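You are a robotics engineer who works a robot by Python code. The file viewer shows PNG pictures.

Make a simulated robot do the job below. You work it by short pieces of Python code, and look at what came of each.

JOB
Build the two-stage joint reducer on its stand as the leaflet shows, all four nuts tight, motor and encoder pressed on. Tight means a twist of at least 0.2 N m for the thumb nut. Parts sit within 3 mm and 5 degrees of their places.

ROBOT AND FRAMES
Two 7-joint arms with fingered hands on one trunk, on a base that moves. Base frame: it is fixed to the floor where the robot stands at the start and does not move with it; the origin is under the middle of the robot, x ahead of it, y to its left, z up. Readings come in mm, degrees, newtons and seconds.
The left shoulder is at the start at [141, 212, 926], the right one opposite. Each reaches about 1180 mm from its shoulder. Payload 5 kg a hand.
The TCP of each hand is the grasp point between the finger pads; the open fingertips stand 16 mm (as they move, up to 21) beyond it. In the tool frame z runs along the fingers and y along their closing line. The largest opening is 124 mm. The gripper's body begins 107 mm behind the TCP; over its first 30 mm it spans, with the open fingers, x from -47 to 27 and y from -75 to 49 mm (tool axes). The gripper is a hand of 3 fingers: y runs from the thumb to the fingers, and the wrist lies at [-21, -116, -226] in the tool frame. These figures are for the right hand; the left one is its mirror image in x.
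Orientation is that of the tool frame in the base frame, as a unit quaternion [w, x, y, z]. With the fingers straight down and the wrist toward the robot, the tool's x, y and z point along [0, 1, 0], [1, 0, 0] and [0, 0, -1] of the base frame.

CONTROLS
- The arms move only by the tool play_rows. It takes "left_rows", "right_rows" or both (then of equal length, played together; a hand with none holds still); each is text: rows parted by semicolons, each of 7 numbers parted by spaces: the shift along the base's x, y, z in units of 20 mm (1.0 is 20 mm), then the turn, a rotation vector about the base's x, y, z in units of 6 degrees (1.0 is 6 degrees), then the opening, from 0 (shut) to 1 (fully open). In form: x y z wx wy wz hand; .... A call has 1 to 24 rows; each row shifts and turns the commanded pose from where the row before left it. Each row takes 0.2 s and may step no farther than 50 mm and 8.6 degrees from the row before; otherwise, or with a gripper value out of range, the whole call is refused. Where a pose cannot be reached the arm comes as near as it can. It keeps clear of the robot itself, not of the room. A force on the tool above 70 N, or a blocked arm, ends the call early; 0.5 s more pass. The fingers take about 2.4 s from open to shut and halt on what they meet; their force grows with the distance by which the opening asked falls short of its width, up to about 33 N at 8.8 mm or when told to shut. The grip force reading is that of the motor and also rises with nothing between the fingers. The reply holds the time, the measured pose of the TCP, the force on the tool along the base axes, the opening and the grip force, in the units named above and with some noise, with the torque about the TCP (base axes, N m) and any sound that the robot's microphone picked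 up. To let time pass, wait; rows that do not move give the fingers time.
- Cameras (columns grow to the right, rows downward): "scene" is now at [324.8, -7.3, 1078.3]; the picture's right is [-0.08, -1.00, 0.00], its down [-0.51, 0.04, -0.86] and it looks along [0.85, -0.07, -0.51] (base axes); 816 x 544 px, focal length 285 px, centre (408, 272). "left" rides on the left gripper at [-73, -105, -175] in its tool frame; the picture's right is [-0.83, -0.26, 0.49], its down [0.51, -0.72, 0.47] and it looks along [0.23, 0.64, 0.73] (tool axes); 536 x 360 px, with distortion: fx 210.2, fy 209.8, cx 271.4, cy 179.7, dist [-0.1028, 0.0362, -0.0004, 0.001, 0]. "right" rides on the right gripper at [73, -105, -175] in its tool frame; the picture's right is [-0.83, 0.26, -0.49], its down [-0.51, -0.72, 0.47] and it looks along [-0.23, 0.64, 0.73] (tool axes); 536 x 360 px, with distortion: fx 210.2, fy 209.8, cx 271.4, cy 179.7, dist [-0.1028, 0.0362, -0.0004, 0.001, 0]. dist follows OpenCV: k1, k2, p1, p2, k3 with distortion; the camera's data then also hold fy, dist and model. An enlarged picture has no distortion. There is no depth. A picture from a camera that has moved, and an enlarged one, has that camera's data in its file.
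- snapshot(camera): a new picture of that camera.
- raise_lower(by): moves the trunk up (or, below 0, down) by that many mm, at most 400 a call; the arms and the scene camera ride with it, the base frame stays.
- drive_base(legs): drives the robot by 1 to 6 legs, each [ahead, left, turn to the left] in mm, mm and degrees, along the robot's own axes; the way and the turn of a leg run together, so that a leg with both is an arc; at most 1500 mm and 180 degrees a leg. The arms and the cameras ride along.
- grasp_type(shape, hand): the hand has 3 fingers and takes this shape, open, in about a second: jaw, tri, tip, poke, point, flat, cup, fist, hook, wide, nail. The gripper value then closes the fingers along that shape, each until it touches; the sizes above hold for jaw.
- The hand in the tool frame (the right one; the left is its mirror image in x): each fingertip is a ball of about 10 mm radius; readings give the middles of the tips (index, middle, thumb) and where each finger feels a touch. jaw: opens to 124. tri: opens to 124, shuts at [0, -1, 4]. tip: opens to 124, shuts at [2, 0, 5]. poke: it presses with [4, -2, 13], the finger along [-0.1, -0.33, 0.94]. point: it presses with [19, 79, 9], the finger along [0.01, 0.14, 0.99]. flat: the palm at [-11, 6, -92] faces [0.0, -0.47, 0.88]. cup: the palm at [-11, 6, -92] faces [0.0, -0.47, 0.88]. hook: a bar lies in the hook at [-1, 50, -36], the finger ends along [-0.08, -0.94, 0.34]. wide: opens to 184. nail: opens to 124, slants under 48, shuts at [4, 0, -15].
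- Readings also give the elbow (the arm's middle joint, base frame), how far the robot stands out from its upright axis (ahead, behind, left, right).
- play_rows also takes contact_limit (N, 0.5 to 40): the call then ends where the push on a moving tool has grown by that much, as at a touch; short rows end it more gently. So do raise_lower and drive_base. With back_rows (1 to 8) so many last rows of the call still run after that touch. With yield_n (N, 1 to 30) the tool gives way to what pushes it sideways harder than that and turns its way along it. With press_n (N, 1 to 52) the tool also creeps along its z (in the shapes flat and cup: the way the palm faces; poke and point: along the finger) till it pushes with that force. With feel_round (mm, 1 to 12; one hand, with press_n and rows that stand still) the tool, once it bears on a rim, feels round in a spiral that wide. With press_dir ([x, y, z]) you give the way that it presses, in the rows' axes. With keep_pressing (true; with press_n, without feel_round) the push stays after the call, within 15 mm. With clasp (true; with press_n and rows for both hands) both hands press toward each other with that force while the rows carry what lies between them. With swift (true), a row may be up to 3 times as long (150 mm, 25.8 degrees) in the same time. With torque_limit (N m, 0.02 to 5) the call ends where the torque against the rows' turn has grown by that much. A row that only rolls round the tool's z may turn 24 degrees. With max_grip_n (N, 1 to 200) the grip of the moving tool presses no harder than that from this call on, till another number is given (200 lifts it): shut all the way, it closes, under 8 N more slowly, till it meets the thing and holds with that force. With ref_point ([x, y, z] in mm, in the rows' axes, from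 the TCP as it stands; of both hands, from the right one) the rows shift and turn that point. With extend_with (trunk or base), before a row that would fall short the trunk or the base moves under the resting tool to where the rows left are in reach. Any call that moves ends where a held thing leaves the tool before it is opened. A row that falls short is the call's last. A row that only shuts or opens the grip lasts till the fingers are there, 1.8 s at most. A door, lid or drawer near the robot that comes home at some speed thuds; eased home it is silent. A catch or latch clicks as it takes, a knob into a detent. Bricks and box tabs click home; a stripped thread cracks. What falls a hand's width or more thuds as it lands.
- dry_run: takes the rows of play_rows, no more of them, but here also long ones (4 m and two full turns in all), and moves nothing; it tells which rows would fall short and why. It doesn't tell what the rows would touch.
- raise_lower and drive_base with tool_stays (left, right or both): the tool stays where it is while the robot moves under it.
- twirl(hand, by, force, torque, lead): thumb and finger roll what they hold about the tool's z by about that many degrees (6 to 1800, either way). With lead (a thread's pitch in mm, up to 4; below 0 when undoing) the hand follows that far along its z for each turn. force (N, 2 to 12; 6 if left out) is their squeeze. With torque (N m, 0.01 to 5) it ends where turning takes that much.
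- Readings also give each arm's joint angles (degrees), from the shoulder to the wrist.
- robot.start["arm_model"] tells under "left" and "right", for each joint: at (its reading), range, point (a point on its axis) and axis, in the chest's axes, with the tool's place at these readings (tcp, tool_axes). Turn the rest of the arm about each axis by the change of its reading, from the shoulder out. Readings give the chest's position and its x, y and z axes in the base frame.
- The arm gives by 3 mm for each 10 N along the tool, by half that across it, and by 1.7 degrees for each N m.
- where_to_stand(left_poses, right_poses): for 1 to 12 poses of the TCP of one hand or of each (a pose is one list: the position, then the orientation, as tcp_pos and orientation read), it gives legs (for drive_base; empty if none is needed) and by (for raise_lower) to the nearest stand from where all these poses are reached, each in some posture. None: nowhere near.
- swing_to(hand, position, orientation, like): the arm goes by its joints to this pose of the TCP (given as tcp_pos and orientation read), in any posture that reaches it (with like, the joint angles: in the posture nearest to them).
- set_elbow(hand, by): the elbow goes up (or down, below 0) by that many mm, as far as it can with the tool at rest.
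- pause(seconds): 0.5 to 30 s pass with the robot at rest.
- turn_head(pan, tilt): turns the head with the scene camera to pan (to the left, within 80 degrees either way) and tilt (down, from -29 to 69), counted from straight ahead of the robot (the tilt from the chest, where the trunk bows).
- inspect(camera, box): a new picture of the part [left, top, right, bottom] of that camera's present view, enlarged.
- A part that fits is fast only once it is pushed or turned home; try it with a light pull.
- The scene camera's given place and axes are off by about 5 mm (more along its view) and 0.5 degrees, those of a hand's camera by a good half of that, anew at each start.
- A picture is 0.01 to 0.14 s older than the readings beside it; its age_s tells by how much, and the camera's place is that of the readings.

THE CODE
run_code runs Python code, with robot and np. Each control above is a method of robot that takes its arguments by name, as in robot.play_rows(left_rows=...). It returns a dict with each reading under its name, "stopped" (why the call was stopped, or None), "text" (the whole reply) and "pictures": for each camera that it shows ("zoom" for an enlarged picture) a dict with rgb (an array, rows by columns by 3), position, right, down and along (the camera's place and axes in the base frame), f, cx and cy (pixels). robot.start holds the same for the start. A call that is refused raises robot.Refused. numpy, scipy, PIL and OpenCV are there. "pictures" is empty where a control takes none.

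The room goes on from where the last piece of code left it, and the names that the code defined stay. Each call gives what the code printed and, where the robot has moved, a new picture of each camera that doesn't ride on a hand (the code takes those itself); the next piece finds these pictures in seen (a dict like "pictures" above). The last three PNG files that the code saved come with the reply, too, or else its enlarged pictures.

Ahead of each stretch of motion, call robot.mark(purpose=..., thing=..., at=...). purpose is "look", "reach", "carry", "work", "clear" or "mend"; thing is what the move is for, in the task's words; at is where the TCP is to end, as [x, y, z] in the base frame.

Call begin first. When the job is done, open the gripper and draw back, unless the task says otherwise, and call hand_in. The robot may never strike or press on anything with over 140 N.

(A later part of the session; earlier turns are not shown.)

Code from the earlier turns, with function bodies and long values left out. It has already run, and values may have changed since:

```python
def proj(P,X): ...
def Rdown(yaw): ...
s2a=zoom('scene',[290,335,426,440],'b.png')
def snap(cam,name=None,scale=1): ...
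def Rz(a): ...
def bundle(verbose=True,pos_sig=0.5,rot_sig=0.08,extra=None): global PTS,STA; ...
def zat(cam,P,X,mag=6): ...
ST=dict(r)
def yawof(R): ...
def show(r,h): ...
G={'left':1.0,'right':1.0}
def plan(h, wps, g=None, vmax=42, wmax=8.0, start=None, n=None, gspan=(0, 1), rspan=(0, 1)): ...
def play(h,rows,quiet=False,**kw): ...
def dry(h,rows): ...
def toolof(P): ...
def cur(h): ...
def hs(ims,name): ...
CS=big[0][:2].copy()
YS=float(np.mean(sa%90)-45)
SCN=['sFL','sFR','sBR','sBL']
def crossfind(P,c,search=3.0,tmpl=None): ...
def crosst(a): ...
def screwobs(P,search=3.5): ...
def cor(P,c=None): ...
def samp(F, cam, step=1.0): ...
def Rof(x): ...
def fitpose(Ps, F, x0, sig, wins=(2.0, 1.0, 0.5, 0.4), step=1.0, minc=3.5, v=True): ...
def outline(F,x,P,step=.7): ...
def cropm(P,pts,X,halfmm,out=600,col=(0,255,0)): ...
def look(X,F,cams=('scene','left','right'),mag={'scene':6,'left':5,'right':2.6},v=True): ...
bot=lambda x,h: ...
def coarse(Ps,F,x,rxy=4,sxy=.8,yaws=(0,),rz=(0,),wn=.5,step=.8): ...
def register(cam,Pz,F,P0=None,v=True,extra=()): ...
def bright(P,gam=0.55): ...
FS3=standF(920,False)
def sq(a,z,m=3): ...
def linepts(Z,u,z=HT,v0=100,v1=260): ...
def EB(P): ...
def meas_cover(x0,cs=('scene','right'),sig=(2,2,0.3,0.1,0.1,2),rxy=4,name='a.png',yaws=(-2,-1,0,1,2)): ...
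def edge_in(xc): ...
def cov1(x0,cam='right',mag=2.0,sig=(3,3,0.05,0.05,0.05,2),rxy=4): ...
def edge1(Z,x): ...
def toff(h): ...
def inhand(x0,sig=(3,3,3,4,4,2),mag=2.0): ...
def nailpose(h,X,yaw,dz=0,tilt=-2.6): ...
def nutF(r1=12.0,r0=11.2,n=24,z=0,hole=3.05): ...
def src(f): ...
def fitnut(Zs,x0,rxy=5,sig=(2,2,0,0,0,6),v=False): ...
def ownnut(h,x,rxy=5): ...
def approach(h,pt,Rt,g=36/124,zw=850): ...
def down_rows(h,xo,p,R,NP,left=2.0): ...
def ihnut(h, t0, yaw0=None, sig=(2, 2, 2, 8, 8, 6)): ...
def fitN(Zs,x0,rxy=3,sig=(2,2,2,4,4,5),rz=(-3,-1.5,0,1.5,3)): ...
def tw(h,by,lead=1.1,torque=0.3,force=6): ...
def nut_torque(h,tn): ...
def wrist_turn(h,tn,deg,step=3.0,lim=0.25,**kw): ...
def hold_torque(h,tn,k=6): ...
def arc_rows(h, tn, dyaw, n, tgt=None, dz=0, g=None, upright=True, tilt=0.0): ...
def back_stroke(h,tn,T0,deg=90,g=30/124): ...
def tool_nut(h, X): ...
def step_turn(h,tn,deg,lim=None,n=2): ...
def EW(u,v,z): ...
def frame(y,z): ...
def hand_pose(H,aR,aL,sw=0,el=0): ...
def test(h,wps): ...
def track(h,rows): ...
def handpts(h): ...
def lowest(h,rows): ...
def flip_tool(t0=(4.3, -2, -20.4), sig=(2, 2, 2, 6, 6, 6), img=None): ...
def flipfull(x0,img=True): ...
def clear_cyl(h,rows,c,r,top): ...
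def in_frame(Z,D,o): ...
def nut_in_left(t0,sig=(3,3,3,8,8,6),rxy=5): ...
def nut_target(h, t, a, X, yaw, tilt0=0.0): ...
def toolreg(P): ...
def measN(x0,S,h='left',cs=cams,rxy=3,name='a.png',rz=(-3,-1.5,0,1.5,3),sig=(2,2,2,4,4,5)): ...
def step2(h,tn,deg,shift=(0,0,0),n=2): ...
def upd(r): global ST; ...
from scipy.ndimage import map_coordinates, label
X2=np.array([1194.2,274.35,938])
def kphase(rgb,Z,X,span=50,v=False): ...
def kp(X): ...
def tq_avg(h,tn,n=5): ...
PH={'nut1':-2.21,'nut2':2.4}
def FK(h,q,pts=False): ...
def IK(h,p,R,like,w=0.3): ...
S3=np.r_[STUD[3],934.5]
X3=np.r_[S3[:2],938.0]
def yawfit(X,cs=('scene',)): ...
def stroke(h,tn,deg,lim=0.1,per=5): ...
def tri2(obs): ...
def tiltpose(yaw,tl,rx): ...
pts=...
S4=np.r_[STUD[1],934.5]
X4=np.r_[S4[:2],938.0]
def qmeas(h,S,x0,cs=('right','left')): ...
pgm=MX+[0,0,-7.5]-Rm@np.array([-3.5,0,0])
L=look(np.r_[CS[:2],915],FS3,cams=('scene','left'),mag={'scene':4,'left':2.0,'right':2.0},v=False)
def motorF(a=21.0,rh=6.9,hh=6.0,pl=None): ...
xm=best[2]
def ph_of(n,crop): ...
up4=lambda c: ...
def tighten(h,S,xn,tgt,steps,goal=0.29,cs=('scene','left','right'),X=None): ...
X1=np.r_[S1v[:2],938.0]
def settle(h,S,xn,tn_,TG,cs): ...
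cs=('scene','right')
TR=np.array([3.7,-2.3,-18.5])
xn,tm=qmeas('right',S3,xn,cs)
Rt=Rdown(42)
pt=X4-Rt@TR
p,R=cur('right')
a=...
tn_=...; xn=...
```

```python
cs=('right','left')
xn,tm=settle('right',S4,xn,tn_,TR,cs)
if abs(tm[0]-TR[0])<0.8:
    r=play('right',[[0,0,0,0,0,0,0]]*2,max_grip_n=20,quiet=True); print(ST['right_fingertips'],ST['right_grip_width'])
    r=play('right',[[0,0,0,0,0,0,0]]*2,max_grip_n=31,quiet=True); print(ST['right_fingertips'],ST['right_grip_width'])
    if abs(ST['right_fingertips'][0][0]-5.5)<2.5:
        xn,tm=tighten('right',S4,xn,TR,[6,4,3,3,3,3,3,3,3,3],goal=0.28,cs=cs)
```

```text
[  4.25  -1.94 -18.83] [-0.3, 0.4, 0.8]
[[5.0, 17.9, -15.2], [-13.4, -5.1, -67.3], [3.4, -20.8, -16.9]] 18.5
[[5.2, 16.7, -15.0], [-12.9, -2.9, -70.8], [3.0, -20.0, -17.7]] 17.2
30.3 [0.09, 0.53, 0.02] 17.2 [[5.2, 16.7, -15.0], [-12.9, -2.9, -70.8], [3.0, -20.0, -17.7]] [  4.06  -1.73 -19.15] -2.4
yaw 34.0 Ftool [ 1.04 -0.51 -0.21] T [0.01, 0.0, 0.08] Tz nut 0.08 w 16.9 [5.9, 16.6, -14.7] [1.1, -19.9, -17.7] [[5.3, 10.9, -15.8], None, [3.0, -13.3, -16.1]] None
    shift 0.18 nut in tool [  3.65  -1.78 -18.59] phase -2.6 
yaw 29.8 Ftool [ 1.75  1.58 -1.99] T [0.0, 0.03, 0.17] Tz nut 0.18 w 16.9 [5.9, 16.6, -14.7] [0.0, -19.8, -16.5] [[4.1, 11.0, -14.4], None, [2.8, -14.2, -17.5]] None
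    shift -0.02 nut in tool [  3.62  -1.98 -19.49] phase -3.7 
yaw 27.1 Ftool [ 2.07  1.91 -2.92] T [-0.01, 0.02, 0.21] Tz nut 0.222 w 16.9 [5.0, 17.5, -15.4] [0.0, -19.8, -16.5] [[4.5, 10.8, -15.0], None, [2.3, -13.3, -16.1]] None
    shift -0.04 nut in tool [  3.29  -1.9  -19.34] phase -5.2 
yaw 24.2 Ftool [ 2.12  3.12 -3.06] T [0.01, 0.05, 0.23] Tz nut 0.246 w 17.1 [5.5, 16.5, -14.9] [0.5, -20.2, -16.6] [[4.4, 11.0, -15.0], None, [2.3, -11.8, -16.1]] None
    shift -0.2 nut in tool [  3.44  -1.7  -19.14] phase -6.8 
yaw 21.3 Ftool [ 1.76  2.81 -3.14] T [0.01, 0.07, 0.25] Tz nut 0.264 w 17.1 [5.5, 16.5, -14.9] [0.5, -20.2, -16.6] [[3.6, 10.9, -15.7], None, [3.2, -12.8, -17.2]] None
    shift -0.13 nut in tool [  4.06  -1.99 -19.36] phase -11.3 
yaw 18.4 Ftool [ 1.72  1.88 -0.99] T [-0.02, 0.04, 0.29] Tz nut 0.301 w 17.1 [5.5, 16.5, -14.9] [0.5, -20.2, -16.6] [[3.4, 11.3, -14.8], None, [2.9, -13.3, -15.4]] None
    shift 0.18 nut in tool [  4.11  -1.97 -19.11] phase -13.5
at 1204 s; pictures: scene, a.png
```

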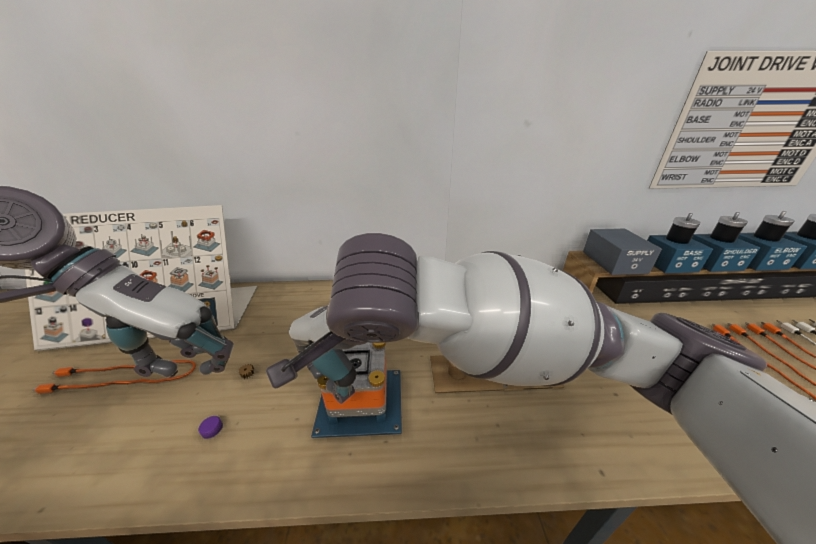

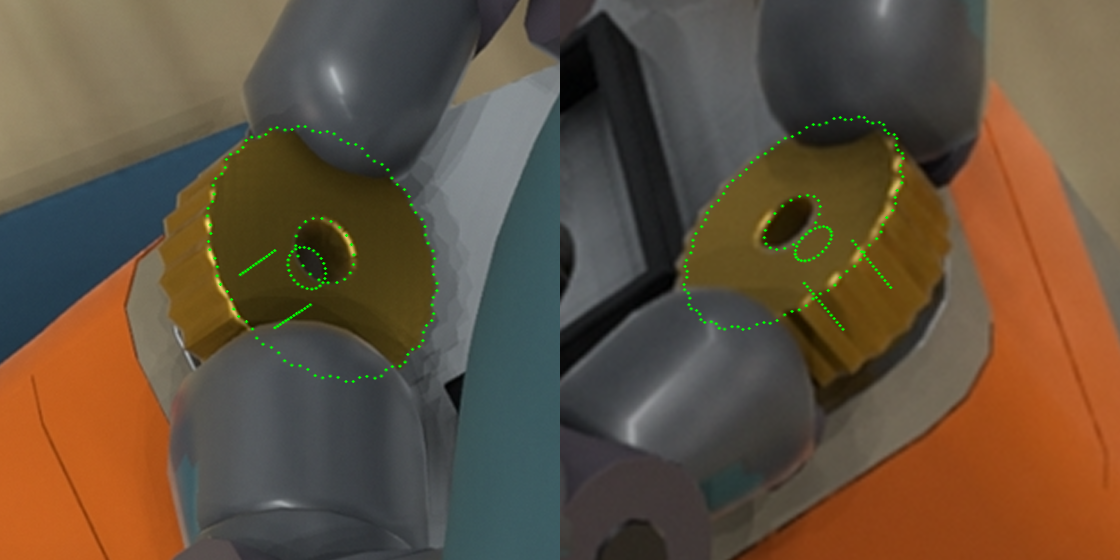

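```python
r,F=step2('right',TR,4,shift=(0.1,0,0))
robot.mark(purpose='reach',thing='motor',at=list(pgm))
r=play('right',[[0,0,0,0,0,0,33/124]],max_grip_n=200,quiet=True)
xn,tm=qmeas('right',S4,xn,cs); print('nut4 after',xn)
MX=np.array([1088.2,-32.9,884.6]); Rm=Rdown(67.8); pgm=MX+[0,0,-7.5]-Rm@np.array([-1.5,0,0])
p,R=cur('right')
a=plan('right',[(p+[0,0,28],None),(p+[-3,-40,46],None),(np.array([1098,90,958]),None),(pgm+[0,0,52],Rm)],rspan=(0.12,0.95))
if dry('right',a):
    r=play('right',a,quiet=True)
    r=upd(robot.grasp_type(shape='tri',hand='right')); G['right']=1.0; show(r,'right')
for n_,X in (('nut1',X1),('nut2',X2),('nut3',X3),('nut4',X4)):
    y=yawfit(X,('scene',)); k=kp(X)[0]; print(n_,y,k,'was',PH[n_]); PH[n_]=(round(y[5],1),k)
P0=snap('right'); z=zat('right',P0,MX,4); p,R=toolof(P0)
MF=motorF(21.0)
xo=fitpose([z],MF,coarse([z],MF,np.r_[MX,0,0,-22.1],rxy=4,sxy=0.8),(2,2,0,0,0,3))
print(R.T@(xo[:3]-p),xo[5]-yawof(R)+90)
hs([cropm(z,outline(MF,xo,z,1),xo[:3]-[0,0,12],48,600)],'a.png')
```

```text
yaw 14.4 Ftool [-0.04  0.13 -0.05] T [-0.02, 0.05, 0.34] Tz nut 0.34 w 16.7 [5.5, 16.5, -14.9] [0.5, -20.2, -16.6] [[4.2, 10.9, -15.5], None, [3.1, -12.5, -16.5]] None
nut4 after [1122.33  303.98  937.87   -0.34    0.63  -15.63]
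t 1210.6 stop: None | pos [1086.   -36.3  929.8] yaw 67.7 z [-0.004, -0.007, -1.0] F [0.6, 0.1, 0.8] T [0.02, -0.01, 0.0] w 115.5 gf 0.0
   tips [[10.9, 66.8, 5.1], [-13.5, 65.3, 6.4], [0.6, -72.2, 1.8]] joints [91.9, 59.2, -46.9, 110.5, 104.7, -81.9, -41.5]
nut1 [1092.4   231.7   938.      0.      0.      4.24] 4.35 was (np.float64(4.3), 4.58)
nut2 [1193.66  274.19  938.      0.      0.     -4.88] -5.38 was (np.float64(-5.0), -5.28)
nut3 [1164.25  202.29  938.      0.      0.     -7.22] -6.92 was (np.float64(-1.1), -0.66)
nut4 [1121.79  303.55  938.      0.      0.     -0.75] -1.81 was (np.float64(-2.3), -3.36)
  fit [1088.29  -32.33  884.6     0.      0.    -21.88] [('right', 147, 164)]
[-0.27  2.96 45.64] 0.37005035991748514
at 1211 s; pictures: scene, a.png
```

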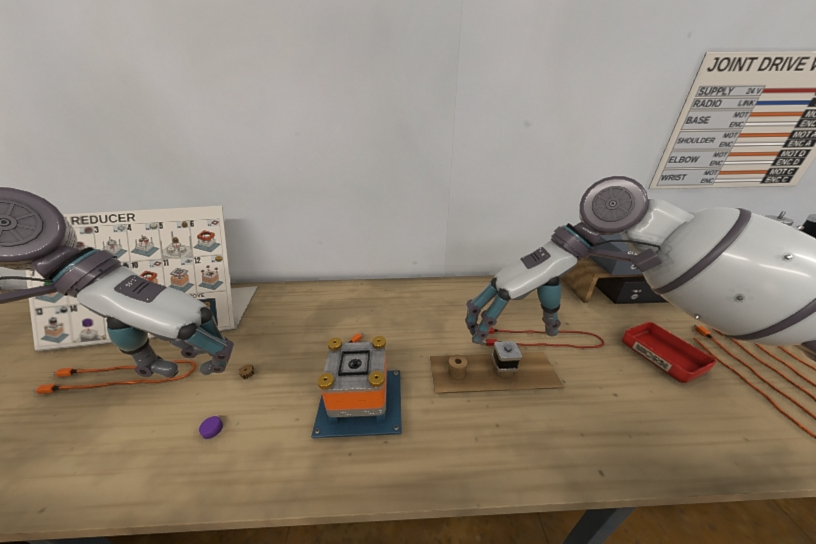

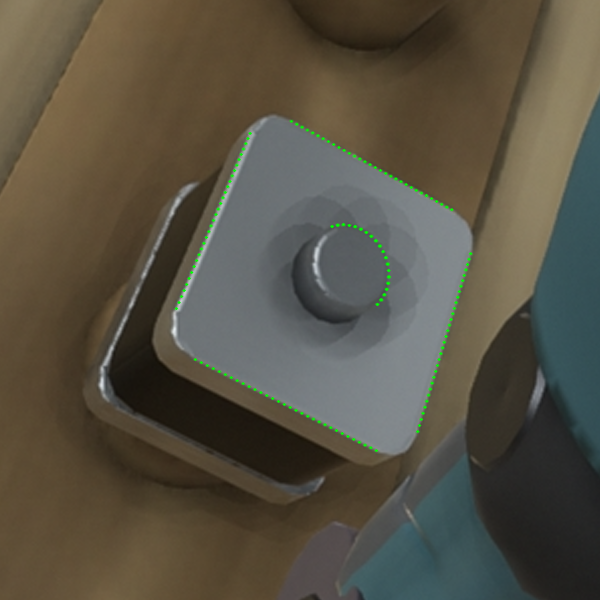

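```python
TM=np.array([-1.0,-0.5,-7.5])
d=xo[:3]-R@TM-p
a=plan('right',[(p+[d[0]*0.9,d[1]*0.9,d[2]*0.45],None),(p+d,Rz(xo[5]-yawof(R)+90)@Rdown(yawof(R)))],g=60/124,start=(p,R),n=7,gspan=(0,0.6))
r=play('right',a,quiet=True)
r=play('right',[[0,0,0,0,0,0,G['right']]])
P0=snap('right'); z=zat('right',P0,MX,4); p,R=toolof(P0)
xo=fitpose([z],MF,coarse([z],MF,xo,rxy=2.4,sxy=0.8),(2,2,0,0,0,3))
print(R.T@(xo[:3]-p),xo[5]-yawof(R)+90)
hs([cropm(z,outline(MF,xo,z,1),xo[:3]-[0,0,12],55,600),cropm(zat('scene',snap('scene'),MX,6),None,MX-[0,0,10],55,600)],'a.png')
```

```text
t 1212.8 stop: None | pos [1087.6  -33.1  876.5] yaw 68.2 z [0.0, 0.002, -1.0] F [-0.3, -0.1, 0.4] T [0.03, -0.01, -0.01] w 60.6 gf 0.1
   tips [[12.2, 40.1, 5.0], [-11.7, 40.0, 4.8], [-0.6, -41.2, 4.2]] joints [88.3, 59.7, -49.2, 110.3, 102.9, -77.6, -44.8]
   > left_mean force: [-0.03, -0.03, -0.18]
   > right_mean force: [-0.07, 0.41, 0.54]
   > right joints allow a turn about the tool's z of: [190.0, -150.0]
  fit [1089.6   -31.34  884.6     0.      0.    -22.  ] [('right', 101, 119)]
[-1.55 -0.11 -8.32] -0.2724224567938336
at 1213 s; pictures: scene, a.png
```

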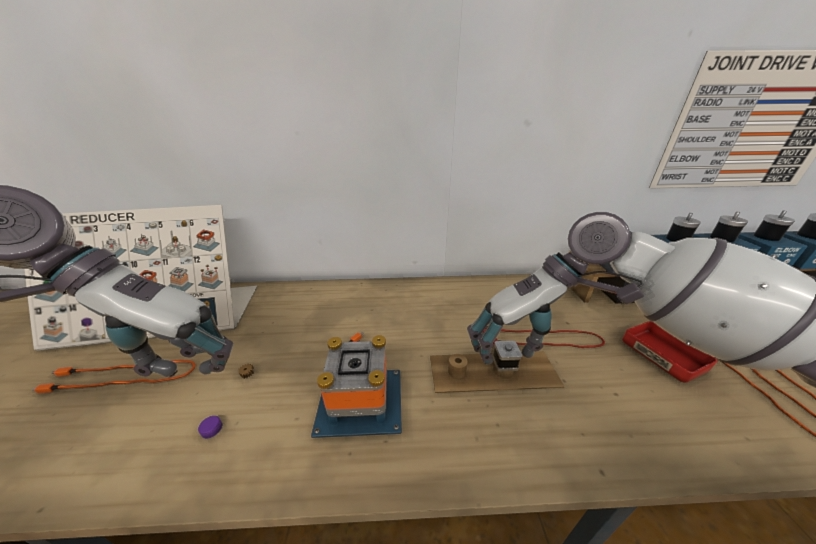

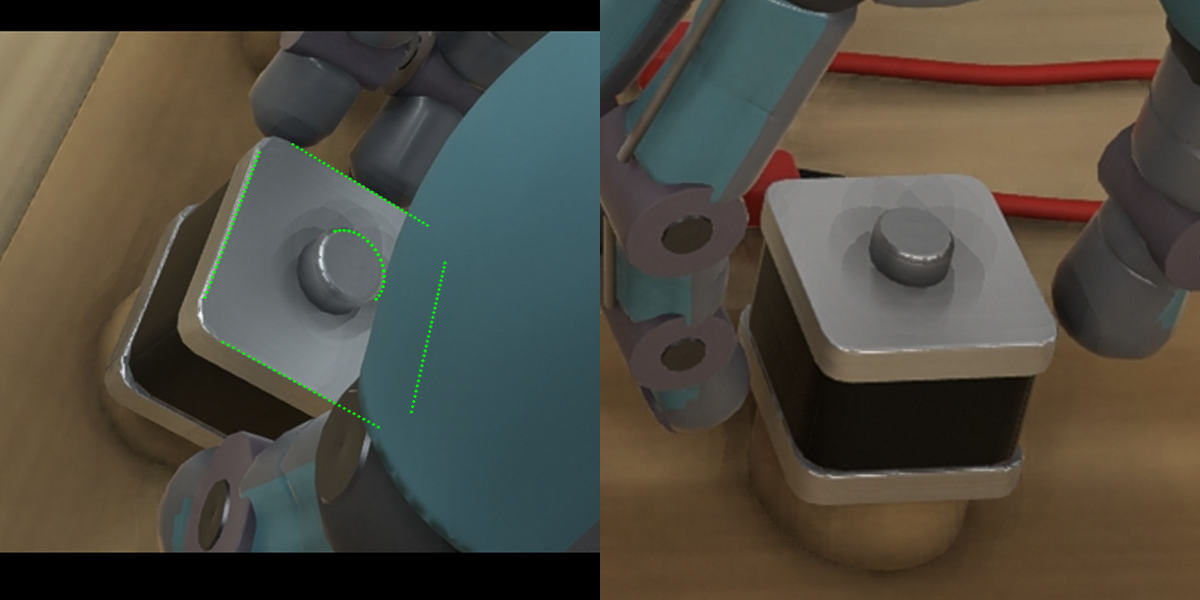

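```python
d=R@np.array([-1.0,0,-0.5])
r=play('right',[[*(d/20),0,0,0,0.3],[0,0,0,0,0,0,0.1],[0,0,0,0,0,0,0.1]],max_grip_n=22)
if ST['right_grip_width']>33:
    robot.mark(purpose='carry',thing='motor to the cover',at=[1142,253,949])
    g=G['right']
    r=play('right',[[0,0,.15,0,0,0,g],[0,0,.35,0,0,0,g],[0,0,.5,0,0,0,g],[0,0,.6,0,0,0,g],[0,0,.6,0,0,0,g],[0,0,.4,0,0,0,g]])
    p,R=cur('right'); X=p+R@np.array([-0.5,0,-8.0])
    Zs=[zat(c,snap(c),X-[0,0,25],m) for c,m in (('scene',6),('right',3.5),('left',6))]
    hs([cropm(Z,None,X-[0,0,25],55,600) for Z in Zs],'a.png')
```

```text
t 1214.4 stop: None | pos [1088.1  -33.2  874.6] yaw 68.2 z [0.0, 0.002, -1.0] F [0.3, 0.0, -0.4] T [0.02, -0.01, 0.01] w 36.0 gf 22.1
   tips [[12.0, 26.1, 4.9], [-13.1, 25.9, 3.5], [0.3, -28.8, 2.9]] joints [88.3, 59.5, -49.2, 110.1, 102.8, -77.6, -44.9]
   > left_mean force: [0.0, -0.03, 0.16]
   > right_mean force: [-0.45, -0.32, 0.21]
   > right_touch: [[12.3, 18.4, 5.0], [-11.9, 19.0, 3.8], [0.0, -21.8, 2.7]]
   > right joints allow a turn about the tool's z of: [190.0, -150.0]
t 1216.1 stop: None | pos [1087.6  -33.4  927.6] yaw 68.2 z [0.0, 0.002, -1.0] F [0.3, -0.1, -2.2] T [0.02, -0.02, 0.01] w 35.6 gf 22.0
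   tips [[12.0, 26.1, 4.9], [-13.1, 25.9, 3.5], [0.3, -28.8, 2.9]] joints [92.1, 59.0, -47.1, 110.5, 105.1, -81.6, -41.9]
   > right_touch: [[12.7, 18.8, 5.2], [-12.1, 20.1, 4.6], [0.4, -22.3, 2.7]]
   > right joints allow a turn about the tool's z of: [190.0, -140.0]
at 1216 s; pictures: scene, a.png
```

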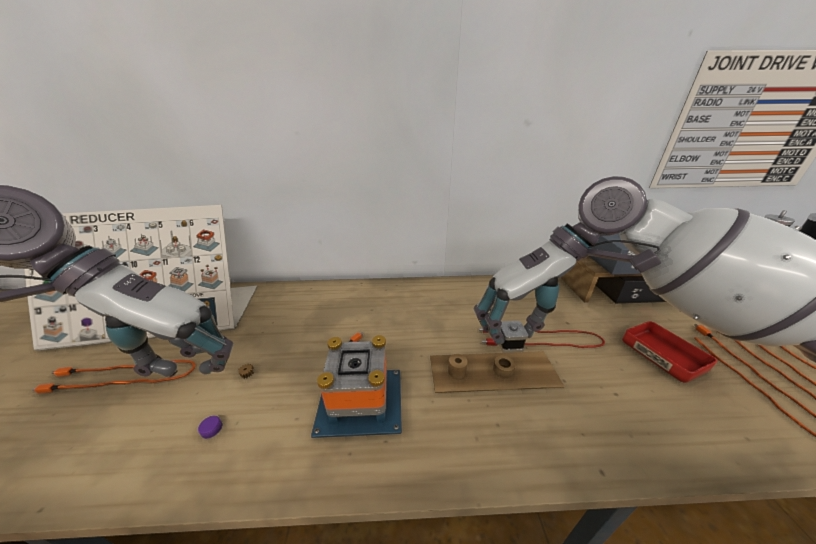

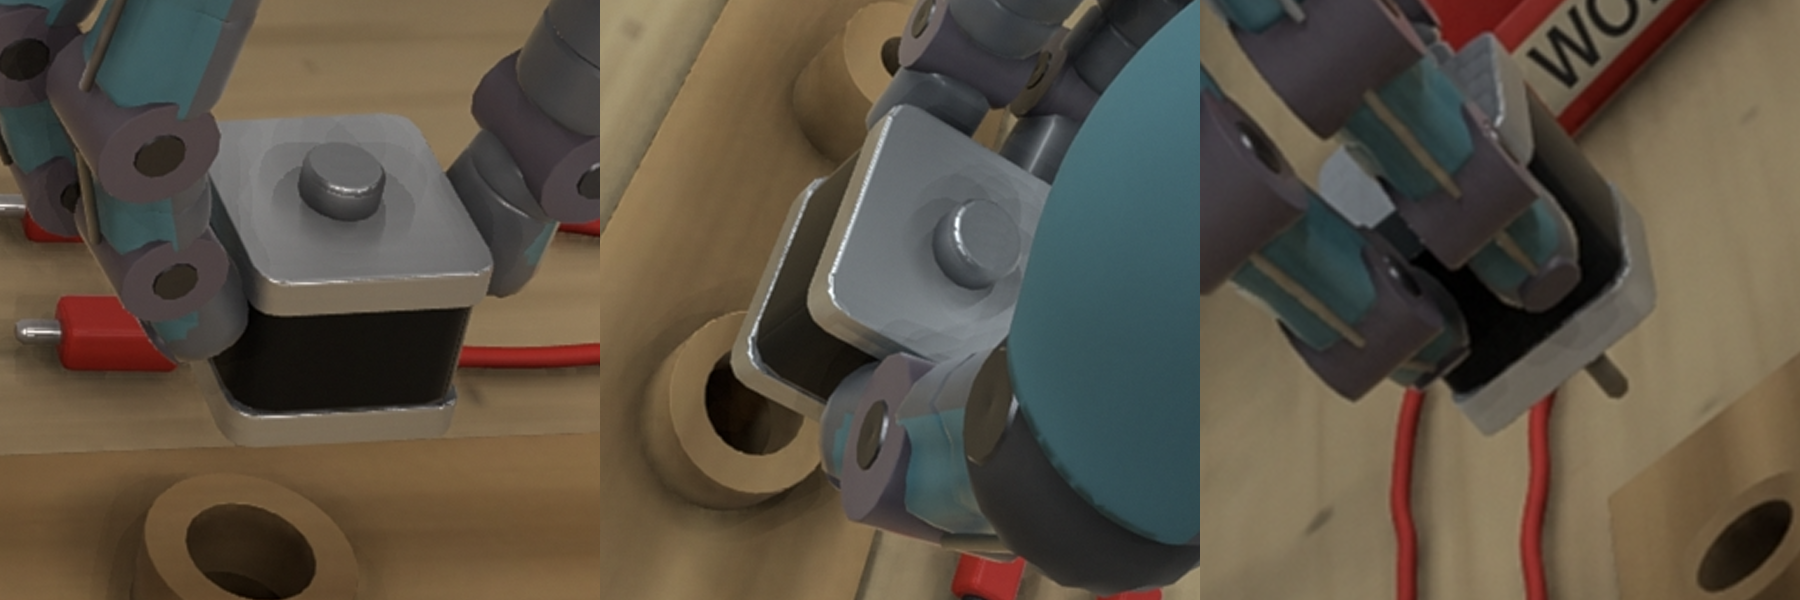

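```python
L=look(np.r_[CS[:2],915],FS3,cams=('scene','left'),mag={'scene':4,'left':2.0,'right':2.0},v=False)
Zs[0]['dc']=L['scene0']['dc']; Zs[2]['dc']=L['left0']['dc']
MF=motorF(21.0,6.7,6.0)
xm=coarse(Zs[:2],MF,np.r_[X,0,0,-22],rxy=3,sxy=0.75,rz=(-2,0,2,4))
xm=fitpose(Zs[:2],MF,xm,(2,2,3,2,2,3)); print('in tool',R.T@(xm[:3]-p))
from scipy.ndimage import gaussian_filter1d
def vprofile(Z,xm,side,a=21.0):
    Rm_=Rof(xm); zs=np.arange(3,-45,-0.1); out=[]
    for t in np.linspace(-10,10,15):
        P_=np.c_[np.full_like(zs,a),np.full_like(zs,t),zs]@Rz(side).T@Rm_.T+xm[:3]
        uv=proj(cor(Z),P_); out.append(map_coordinates(Z['rgb'].astype(float).mean(2),[uv[:,1],uv[:,0]],order=1))
    g=np.gradient(gaussian_filter1d(np.mean(out,0),2))
    pk=[(round(zs[i],1),round(g[i],1)) for i in range(1,len(g)-1) if abs(g[i])>1.0 and abs(g[i])>=abs(g[i-1]) and abs(g[i])>abs(g[i+1])]
    return pk
print(vprofile(Zs[0],xm,180))
pts=np.array([[0,0,-z] for z in np.arange(0,70,5.0)])@Rof(xm).T+xm[:3]
hs([cropm(Z,np.vstack([outline(MF,xm,Z,1),pts]),xm[:3]-[0,0,28],50,600) for Z in Zs],'a.png')
```

```text
Traceback (most recent call last):
  File "code412", line 1, in <module>
    L=look(np.r_[CS[:2],915],FS3,cams=('scene','left'),mag={'scene':4,'left':2.0,'right':2.0},v=False)
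  File "code51", line 113, in look
    P0=snap(c); m=mag[c] if isinstance(mag,dict) else mag; z=zat(c,P0,X,m); register(c,[z],F,P0,v); out[c]=z; out[c+'0']=P0
                                                                            ~~~~~~~~^^^^^^^^^^^^^^
  File "code97", line 10, in register
    z=zat(cam,P0,c,5.5); z['dc']=d0; X,q=crossfind(z,c,4.5,TM[n])
                                                           ~~^^^
IndexError: only integers, slices (`:`), ellipsis (`...`), numpy.newaxis (`None`) and integer or boolean arrays are valid indices
at 1216 s; pictures: 6980_zoom.png, 6981_zoom.png
```

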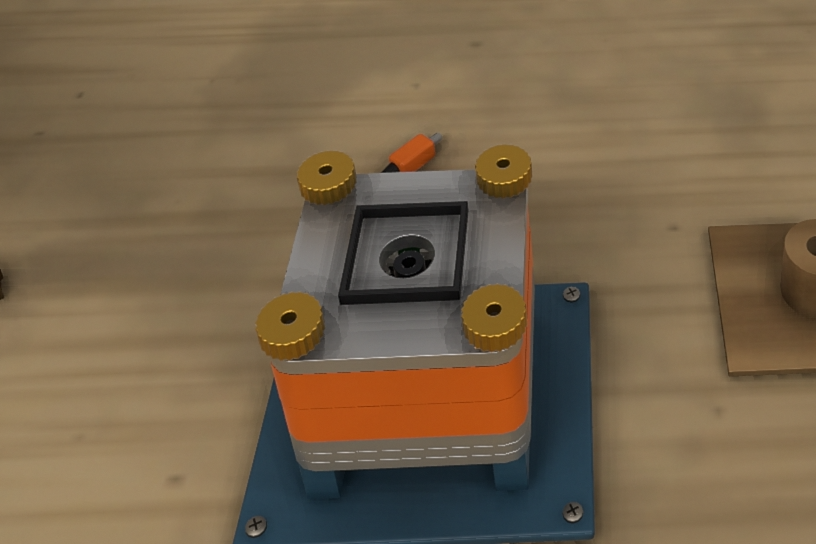

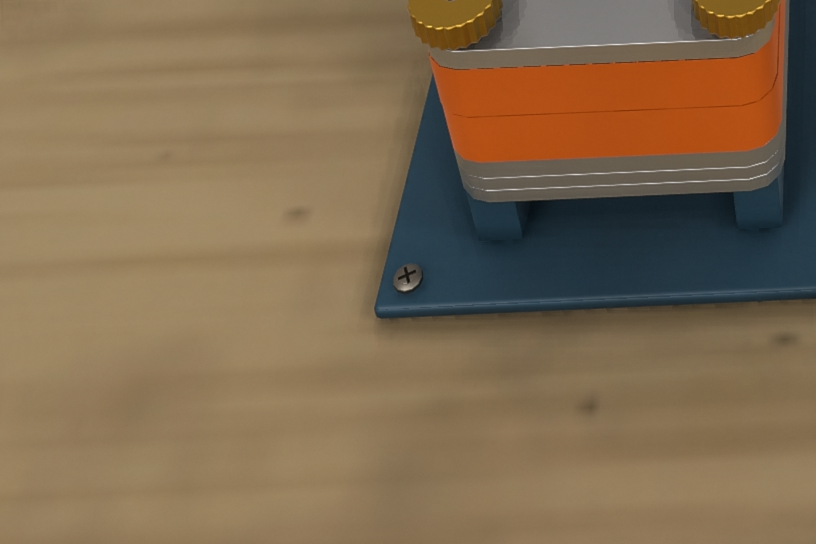

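```python
TMo=TM.copy()
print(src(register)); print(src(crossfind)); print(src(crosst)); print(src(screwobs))
import linecache,re
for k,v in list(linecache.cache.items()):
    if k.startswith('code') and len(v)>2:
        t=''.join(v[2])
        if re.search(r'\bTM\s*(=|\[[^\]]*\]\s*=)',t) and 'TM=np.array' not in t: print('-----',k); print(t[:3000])
```

```text
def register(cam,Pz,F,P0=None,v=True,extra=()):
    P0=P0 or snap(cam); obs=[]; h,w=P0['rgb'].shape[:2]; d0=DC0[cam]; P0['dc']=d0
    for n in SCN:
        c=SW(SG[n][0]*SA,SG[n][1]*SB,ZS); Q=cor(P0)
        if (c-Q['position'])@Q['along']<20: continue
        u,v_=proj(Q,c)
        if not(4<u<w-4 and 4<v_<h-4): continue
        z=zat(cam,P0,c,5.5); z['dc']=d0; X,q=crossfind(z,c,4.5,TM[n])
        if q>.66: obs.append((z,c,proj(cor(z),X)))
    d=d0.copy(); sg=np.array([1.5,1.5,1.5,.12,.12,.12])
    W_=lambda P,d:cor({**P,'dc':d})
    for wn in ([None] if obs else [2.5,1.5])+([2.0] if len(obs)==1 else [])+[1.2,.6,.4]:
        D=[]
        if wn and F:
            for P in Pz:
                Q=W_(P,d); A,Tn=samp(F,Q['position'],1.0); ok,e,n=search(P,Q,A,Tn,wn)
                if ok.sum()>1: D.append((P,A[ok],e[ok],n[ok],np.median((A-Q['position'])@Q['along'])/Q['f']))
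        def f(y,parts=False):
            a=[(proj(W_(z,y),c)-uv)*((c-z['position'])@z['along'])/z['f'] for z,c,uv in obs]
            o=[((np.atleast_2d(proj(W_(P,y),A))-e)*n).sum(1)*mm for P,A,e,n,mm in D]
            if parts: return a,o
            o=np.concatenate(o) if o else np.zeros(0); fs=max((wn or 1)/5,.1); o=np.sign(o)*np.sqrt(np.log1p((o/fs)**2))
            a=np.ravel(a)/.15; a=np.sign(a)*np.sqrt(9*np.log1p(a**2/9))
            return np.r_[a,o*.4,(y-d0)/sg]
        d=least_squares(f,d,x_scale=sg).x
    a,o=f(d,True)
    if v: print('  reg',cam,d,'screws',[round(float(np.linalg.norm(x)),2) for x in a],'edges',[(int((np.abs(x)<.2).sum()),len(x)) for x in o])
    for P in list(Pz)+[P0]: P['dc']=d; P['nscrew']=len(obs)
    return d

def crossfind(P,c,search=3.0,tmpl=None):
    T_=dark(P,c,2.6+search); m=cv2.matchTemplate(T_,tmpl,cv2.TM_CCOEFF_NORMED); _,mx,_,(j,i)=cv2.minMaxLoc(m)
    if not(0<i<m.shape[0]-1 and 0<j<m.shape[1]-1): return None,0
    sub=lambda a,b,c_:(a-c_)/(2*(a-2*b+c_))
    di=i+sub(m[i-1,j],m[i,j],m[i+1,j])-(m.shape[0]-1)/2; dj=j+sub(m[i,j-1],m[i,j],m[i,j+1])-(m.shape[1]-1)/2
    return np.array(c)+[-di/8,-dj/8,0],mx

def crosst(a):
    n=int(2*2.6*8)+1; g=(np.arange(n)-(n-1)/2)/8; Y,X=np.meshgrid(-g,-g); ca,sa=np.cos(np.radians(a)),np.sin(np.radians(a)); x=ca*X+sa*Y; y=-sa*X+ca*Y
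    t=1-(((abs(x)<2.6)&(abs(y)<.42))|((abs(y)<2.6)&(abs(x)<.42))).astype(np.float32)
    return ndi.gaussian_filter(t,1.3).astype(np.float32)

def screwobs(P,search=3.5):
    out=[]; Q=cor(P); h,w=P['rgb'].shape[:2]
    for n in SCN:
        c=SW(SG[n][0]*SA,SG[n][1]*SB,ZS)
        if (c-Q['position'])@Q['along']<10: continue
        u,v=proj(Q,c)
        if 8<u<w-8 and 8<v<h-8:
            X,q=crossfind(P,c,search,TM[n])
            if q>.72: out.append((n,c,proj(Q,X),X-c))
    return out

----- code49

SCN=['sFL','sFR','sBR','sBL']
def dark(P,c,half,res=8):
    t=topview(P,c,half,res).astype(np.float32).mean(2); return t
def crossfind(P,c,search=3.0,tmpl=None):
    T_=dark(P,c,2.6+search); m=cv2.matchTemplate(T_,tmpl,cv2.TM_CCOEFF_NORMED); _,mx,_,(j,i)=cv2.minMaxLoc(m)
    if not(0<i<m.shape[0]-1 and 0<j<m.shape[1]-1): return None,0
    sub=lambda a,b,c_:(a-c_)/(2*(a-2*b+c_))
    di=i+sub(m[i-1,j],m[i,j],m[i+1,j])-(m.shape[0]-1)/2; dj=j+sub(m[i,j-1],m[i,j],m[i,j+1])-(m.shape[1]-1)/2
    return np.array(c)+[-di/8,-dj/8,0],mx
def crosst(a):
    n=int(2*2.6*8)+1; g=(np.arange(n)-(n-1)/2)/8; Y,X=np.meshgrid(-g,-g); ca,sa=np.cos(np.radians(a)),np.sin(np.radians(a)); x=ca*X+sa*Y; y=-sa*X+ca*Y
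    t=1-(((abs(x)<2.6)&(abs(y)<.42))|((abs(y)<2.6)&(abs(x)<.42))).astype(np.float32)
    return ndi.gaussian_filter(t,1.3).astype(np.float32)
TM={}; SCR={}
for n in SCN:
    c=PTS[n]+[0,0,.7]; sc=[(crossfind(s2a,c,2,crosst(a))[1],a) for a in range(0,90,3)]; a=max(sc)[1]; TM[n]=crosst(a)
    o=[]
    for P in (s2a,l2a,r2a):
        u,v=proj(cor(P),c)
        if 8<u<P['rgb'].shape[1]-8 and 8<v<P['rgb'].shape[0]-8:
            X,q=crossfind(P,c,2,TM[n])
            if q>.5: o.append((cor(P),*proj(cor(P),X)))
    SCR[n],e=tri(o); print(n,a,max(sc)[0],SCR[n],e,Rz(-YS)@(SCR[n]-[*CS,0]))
at 1216 s; pictures: none, as the robot has not moved
```

```python
TM={}
for n in SCN:
    c=PTS[n]+[0,0,.7]; sc_=[(crossfind(s2a,c,2,crosst(a))[1],a) for a in range(0,90,3)]; a=max(sc_)[1]; TM[n]=crosst(a); print(n,max(sc_))
L=look(np.r_[CS[:2],915],FS3,cams=('scene','left'),mag={'scene':4,'left':2.0,'right':2.0},v=True)
Zs[0]['dc']=L['scene0']['dc']; Zs[2]['dc']=L['left0']['dc']
MF=motorF(21.0,6.7,6.0)
xm=coarse(Zs[:2],MF,np.r_[X,0,0,-22],rxy=3,sxy=0.75,rz=(-2,0,2,4))
xm=fitpose(Zs[:2],MF,xm,(2,2,3,2,2,3)); print('in tool',R.T@(xm[:3]-p))
from scipy.ndimage import gaussian_filter1d
def vprofile(Z,xm,side,a=21.0):
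    Rm_=Rof(xm); zs=np.arange(3,-45,-0.1); out=[]
    for t in np.linspace(-10,10,15):
        P_=np.c_[np.full_like(zs,a),np.full_like(zs,t),zs]@Rz(side).T@Rm_.T+xm[:3]
        uv=proj(cor(Z),P_); out.append(map_coordinates(Z['rgb'].astype(float).mean(2),[uv[:,1],uv[:,0]],order=1))
    g=np.gradient(gaussian_filter1d(np.mean(out,0),2))
    pk=[(round(float(zs[i]),1),round(float(g[i]),1)) for i in range(1,len(g)-1) if abs(g[i])>1.0 and abs(g[i])>=abs(g[i-1]) and abs(g[i])>abs(g[i+1])]
    return pk
print(vprofile(Zs[0],xm,180)); print(vprofile(Zs[1],xm,180))
pts=np.array([[0,0,-z] for z in np.arange(0,70,5.0)])@Rof(xm).T+xm[:3]
hs([cropm(Z,np.vstack([outline(MF,xm,Z,1),pts]),xm[:3]-[0,0,28],50,600) for Z in Zs],'a.png')
```

```text
sFL (0.9274529814720154, 3)
sFR (0.8761155605316162, 3)
sBR (0.9677286744117737, 3)
sBL (0.9647901058197021, 3)
  reg scene [ 0.71 -0.07 -0.44  0.01 -0.   -0.05] screws [0.04, 0.01, 0.05] edges [(9, 44)]
  reg left [1.66 0.29 2.02 0.12 0.06 0.03] screws [0.13, 0.11] edges [(6, 42)]
  fit [1087.61  -32.13  937.76   -0.3     0.25  -21.59] [('scene', 104, 142), ('right', 88, 106)]
in tool [  1.18  -1.25 -10.34]
[(0.4, 2.3), (-0.8, -3.0), (-8.1, -10.6), (-32.2, 8.2), (-33.1, -1.9), (-39.9, -2.0)]
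[(2.3, 5.2), (0.1, -4.1), (-8.2, -4.3), (-29.6, 5.6), (-31.3, -3.1), (-40.1, -1.4)]
at 1216 s; pictures: a.png
```

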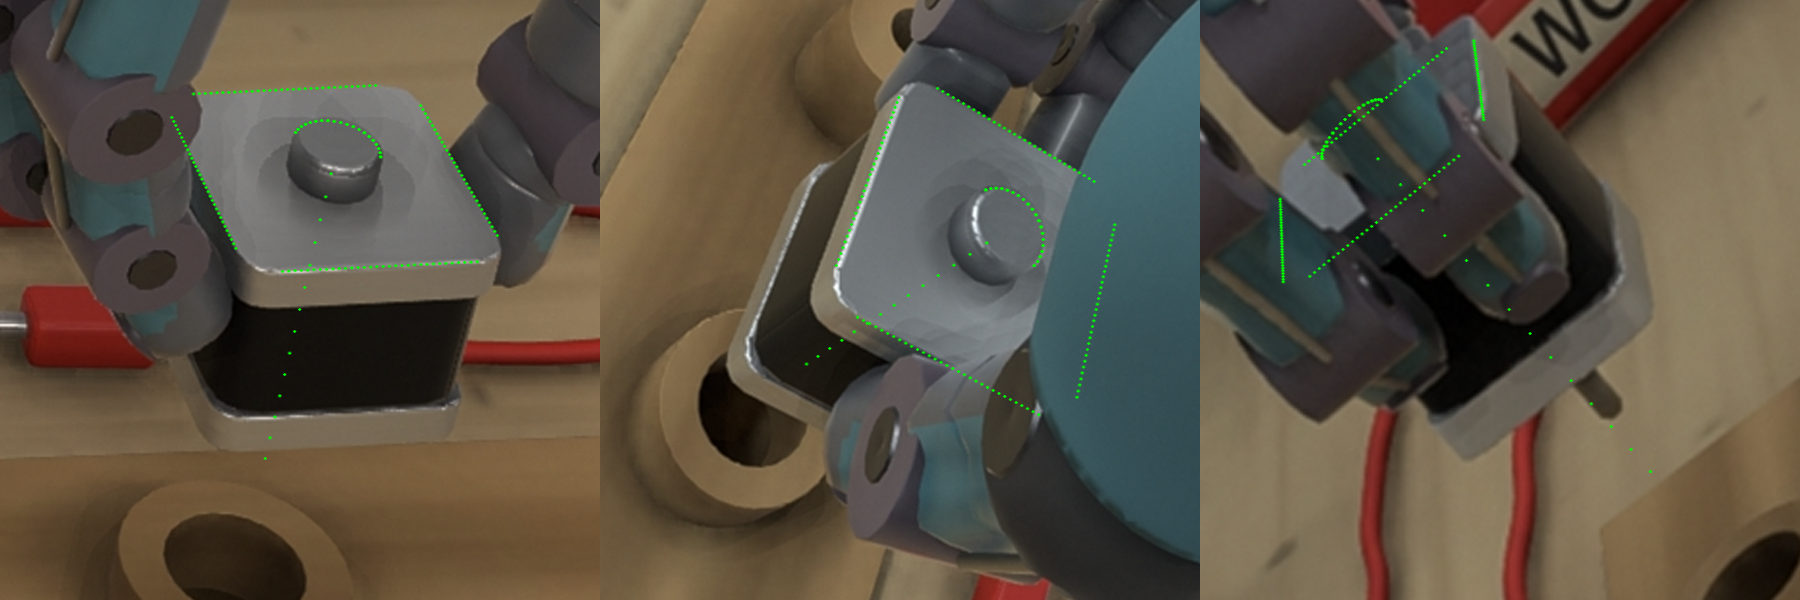

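```python
_samp0=samp
def samp(F,cam,step=1.0):
    F2=[]
    for f in F:
        if f[0]=='line' and len(f)>3:
            d=cam-np.array(f[1],float)
            if d@np.array(f[3])<0.2*np.linalg.norm(d): continue
            f=f[:3]
        F2.append(f)
    return _samp0(F2,cam,step)
def motorF2(a=21.05):
    F=motorF(21.0,6.7,6.0)
    for k in range(4):
        n=Rz(90*k)@np.array([1.,0,0])
        for z in (-8.05,-39.8): F.append(('line',Rz(90*k)@np.array([a,-15,z]),Rz(90*k)@np.array([a,15,z]),n))
    return F
MF2=motorF2()
ctr=np.r_[CS[:2],923]; Zc=[]
for c in ('scene','left'):
    z=zat(c,L[c+'0'],ctr,6); z['dc']=L[c+'0']['dc']; Zc.append(bright(z))
BF=[('circ',(0,0,0),2.85),('circ',(0,0,0),6.2,'back')]
xb=fitpose(Zc,BF,np.r_[1141.8,253.0,923,0,0,0],(1,1,1,0,0,0),wins=(1.0,0.6,0.4),step=0.4)
FRM=sq(24.5,0,1)+sq(21.7,0,1)
xf=fitpose([{**z} for z in Zc],FRM,np.r_[CS[:2],929.5,0,0,YS],(1,1,1,0,0,1),wins=(1.0,0.6,0.4),step=0.6)
hs([cropm(z,np.vstack([outline(BF,xb,z,0.6),outline(FRM,xf,z,1)]),ctr,36,700) for z in Zc],'a.png')
xm=fitpose(Zs[:2],MF2,xm,(2,2,2,2,2,3)); print('in tool',R.T@(xm[:3]-p))
```

```text
fit [1142.36  252.87  922.84    0.      0.      0.  ] [('scene', 78, 90), ('left', 49, 64)]
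  fit [1143.07  253.33  929.27    0.      0.    -21.81] [('scene', 238, 373), ('left', 231, 378)]
  fit [1087.6   -32.11  937.75   -0.34    0.25  -21.6 ] [('scene', 182, 230), ('right', 165, 198)]
in tool [  1.2   -1.24 -10.34]
at 1216 s; pictures: a.png
```

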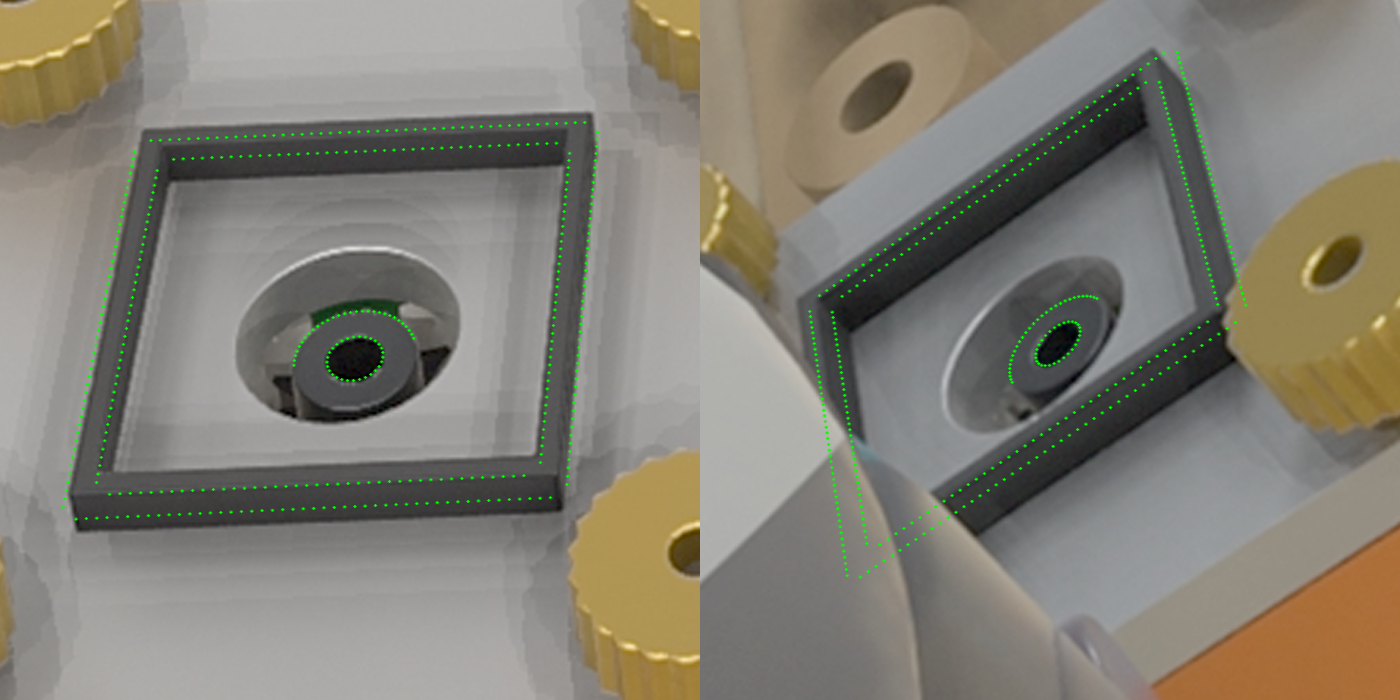

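```python
for fo,fi in ((24.0,21.5),(24.2,21.7),(24.3,21.5),(24.5,21.5)):
    FRM=sq(fo,0,1)+sq(fi,0,1)
    xf=fitpose(Zc,FRM,np.r_[CS[:2],931.0,0,0,YS],(1,1,1,0,0,1),wins=(0.8,0.5,0.4),step=0.6,minc=2)
FRM=sq(24.2,0,1)+sq(21.6,0,1)
xf=fitpose(Zc,FRM,np.r_[CS[:2],931.0,0,0,YS],(1,1,1,0,0,1),wins=(0.8,0.5,0.4),step=0.6,minc=2)
HF=[('circ',(0,0,0),11.5)]
xh=fitpose(Zc,HF,np.r_[CS[:2],925.7,0,0,0],(1,1,1,0,0,0),wins=(0.8,0.5,0.4),step=0.5)
hs([cropm(z,np.vstack([outline(BF,xb,z,0.6),outline(FRM,xf,z,1),outline(HF,xh,z,1)]),ctr,36,700) for z in Zc],'a.png')
```

```text
fit [1144.01  252.76  930.71    0.      0.    -21.91] [('scene', 335, 547), ('left', 288, 483)]
  fit [1143.61  252.71  930.53    0.      0.    -21.86] [('scene', 432, 496), ('left', 246, 453)]
  fit [1144.04  252.47  930.55    0.      0.    -21.89] [('scene', 292, 574), ('left', 217, 437)]
  fit [1143.57  253.05  930.81    0.      0.    -21.81] [('scene', 289, 495), ('left', 251, 453)]
  fit [1143.63  252.67  930.6     0.      0.    -21.74] [('scene', 377, 521), ('left', 275, 449)]
  fit [1144.07  252.92  924.91    0.      0.      0.  ] [('scene', 109, 144), ('left', 64, 138)]
at 1216 s; pictures: a.png
```

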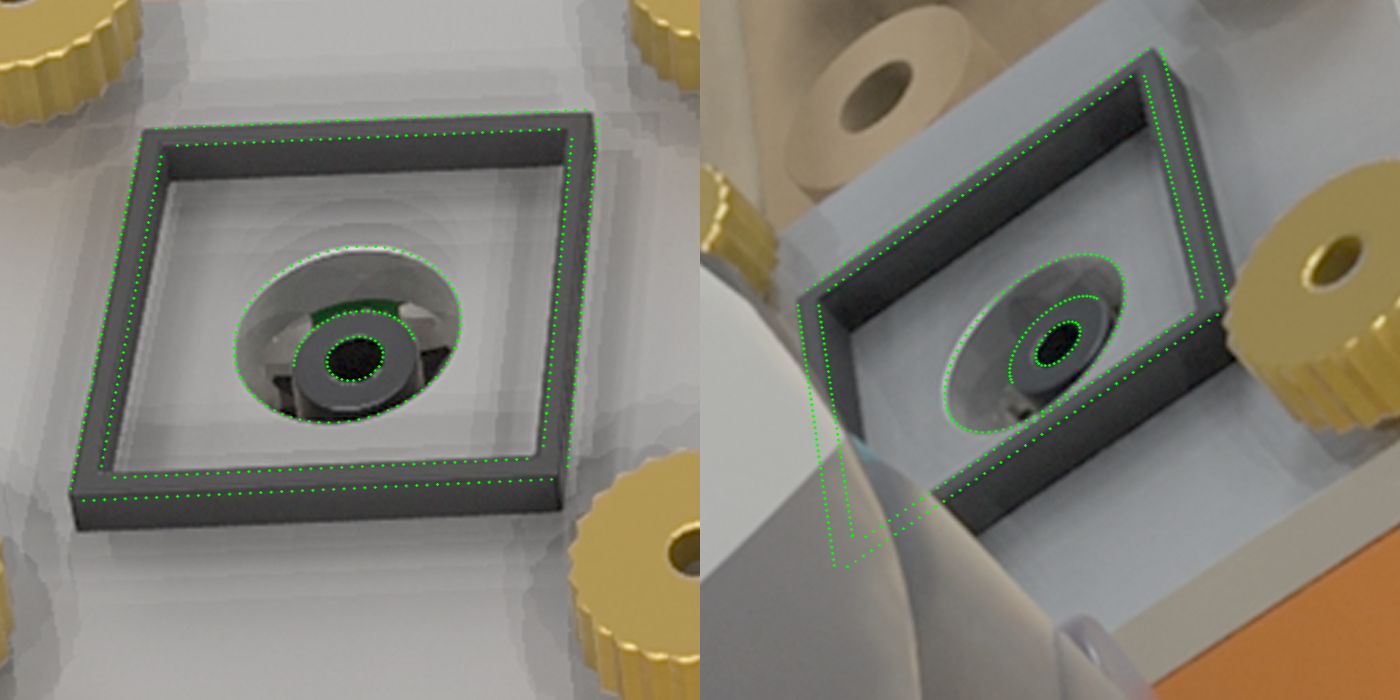

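```python
FC=np.array([1143.7,252.8]); FY=-21.85; BORE=np.array([1142.36,252.87])
def measM(x0,cs=('scene','right','left'),rxy=2.4,rz=(-2,0,2),name='a.png',show_=True):
    L=look(np.r_[CS[:2],915],FS3,cams=cs,mag={'scene':4,'left':2.0,'right':2.0},v=False); Zs=[]
    for c in cs:
        z=zat(c,L[c+'0'],np.array(x0[:3])-[0,0,26],{'scene':6,'right':3.2,'left':5.5}[c]); z['dc']=L[c+'0']['dc']; Zs.append(z)
    x=coarse(Zs[:2],MF2,np.array(x0,float),rxy=rxy,sxy=0.8,rz=rz)
    x=fitpose(Zs,MF2,x,(2,2,2,2,2,2),wins=(1.2,0.8,0.5,0.4))
    tip=bot(x,55); b=bot(x,40)
    print('screws',[L[c+'0']['nscrew'] for c in cs],'tip',tip,'off bore',tip[:2]-BORE,'bottom',b,'off frame',b[:2]-FC,'yaw off',round(x[5]-FY,2))
    SH=[('cyl',(0,0),2.5,-55,-44),('circ',(0,0,-55),2.5,'front')]
    hs([cropm(Z,np.vstack([outline(MF2,x,Z,1),outline(SH,x,Z,0.7),outline(BF,xb,Z,0.8),outline(FRM,xf,Z,2)]),x[:3]-[0,0,30],52,640) for Z in Zs],name)
    return x,Zs
p,R=cur('right')
xt=np.r_[BORE,986,0,0,FY]; D=Rof(xt)@Rof(xm).T; pt=xt[:3]+D@(p-xm[:3]); Rt=D@R
a=plan('right',[(p+[3,25,36],None),(np.array([1112,100,996]),None),(pt+[-5,-28,22],None),(pt+[0,-3,12],None),(pt,Rt)],vmax=34)
print(len(a),[np.round(q[0]).tolist() for q in track('right',a)])
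if dry('right',a):
    r=play('right',a)
    xm,Zs=measM(xt,rxy=4,rz=(-4,-2,0,2,4))
```

```text
14 [[1089.0, -29.0, 932.0], [1090.0, -22.0, 944.0], [1092.0, -9.0, 961.0], [1095.0, 14.0, 975.0], [1101.0, 43.0, 986.0], [1107.0, 75.0, 993.0], [1113.0, 105.0, 996.0], [1119.0, 136.0, 997.0], [1126.0, 167.0, 997.0], [1133.0, 197.0, 998.0], [1139.0, 226.0, 998.0], [1144.0, 248.0, 991.0], [1144.0, 253.0, 981.0], [1144.0, 254.0, 976.0]]
t 1219.2 stop: None | pos [1143.5  250.8  974.2] yaw 68.2 z [-0.0, 0.008, -1.0] F [-0.4, -0.2, -2.7] T [-0.01, 0.02, 0.02] w 35.6 gf 22.1
   tips [[12.0, 26.1, 4.9], [-13.1, 25.9, 3.5], [0.3, -28.8, 2.9]] joints [104.1, 32.3, -58.2, 115.7, 89.9, -78.9, -9.9]
   > right_touch: [[12.6, 19.3, 5.3], [-12.2, 20.5, 3.8], [0.2, -21.5, 2.4]]
   > right joints allow a turn about the tool's z of: [190.0, -170.0]
  fit [1142.73  252.12  987.35   -0.33    0.27  -21.85] [('scene', 128, 224), ('right', 147, 200), ('left', 90, 166)]
screws [3, 3, 2] tip [1142.47  251.8   932.36] off bore [ 0.11 -1.07] bottom [1142.54  251.89  947.35] off frame [-1.16 -0.91] yaw off -0.0
at 1219 s; pictures: scene, a.png
```

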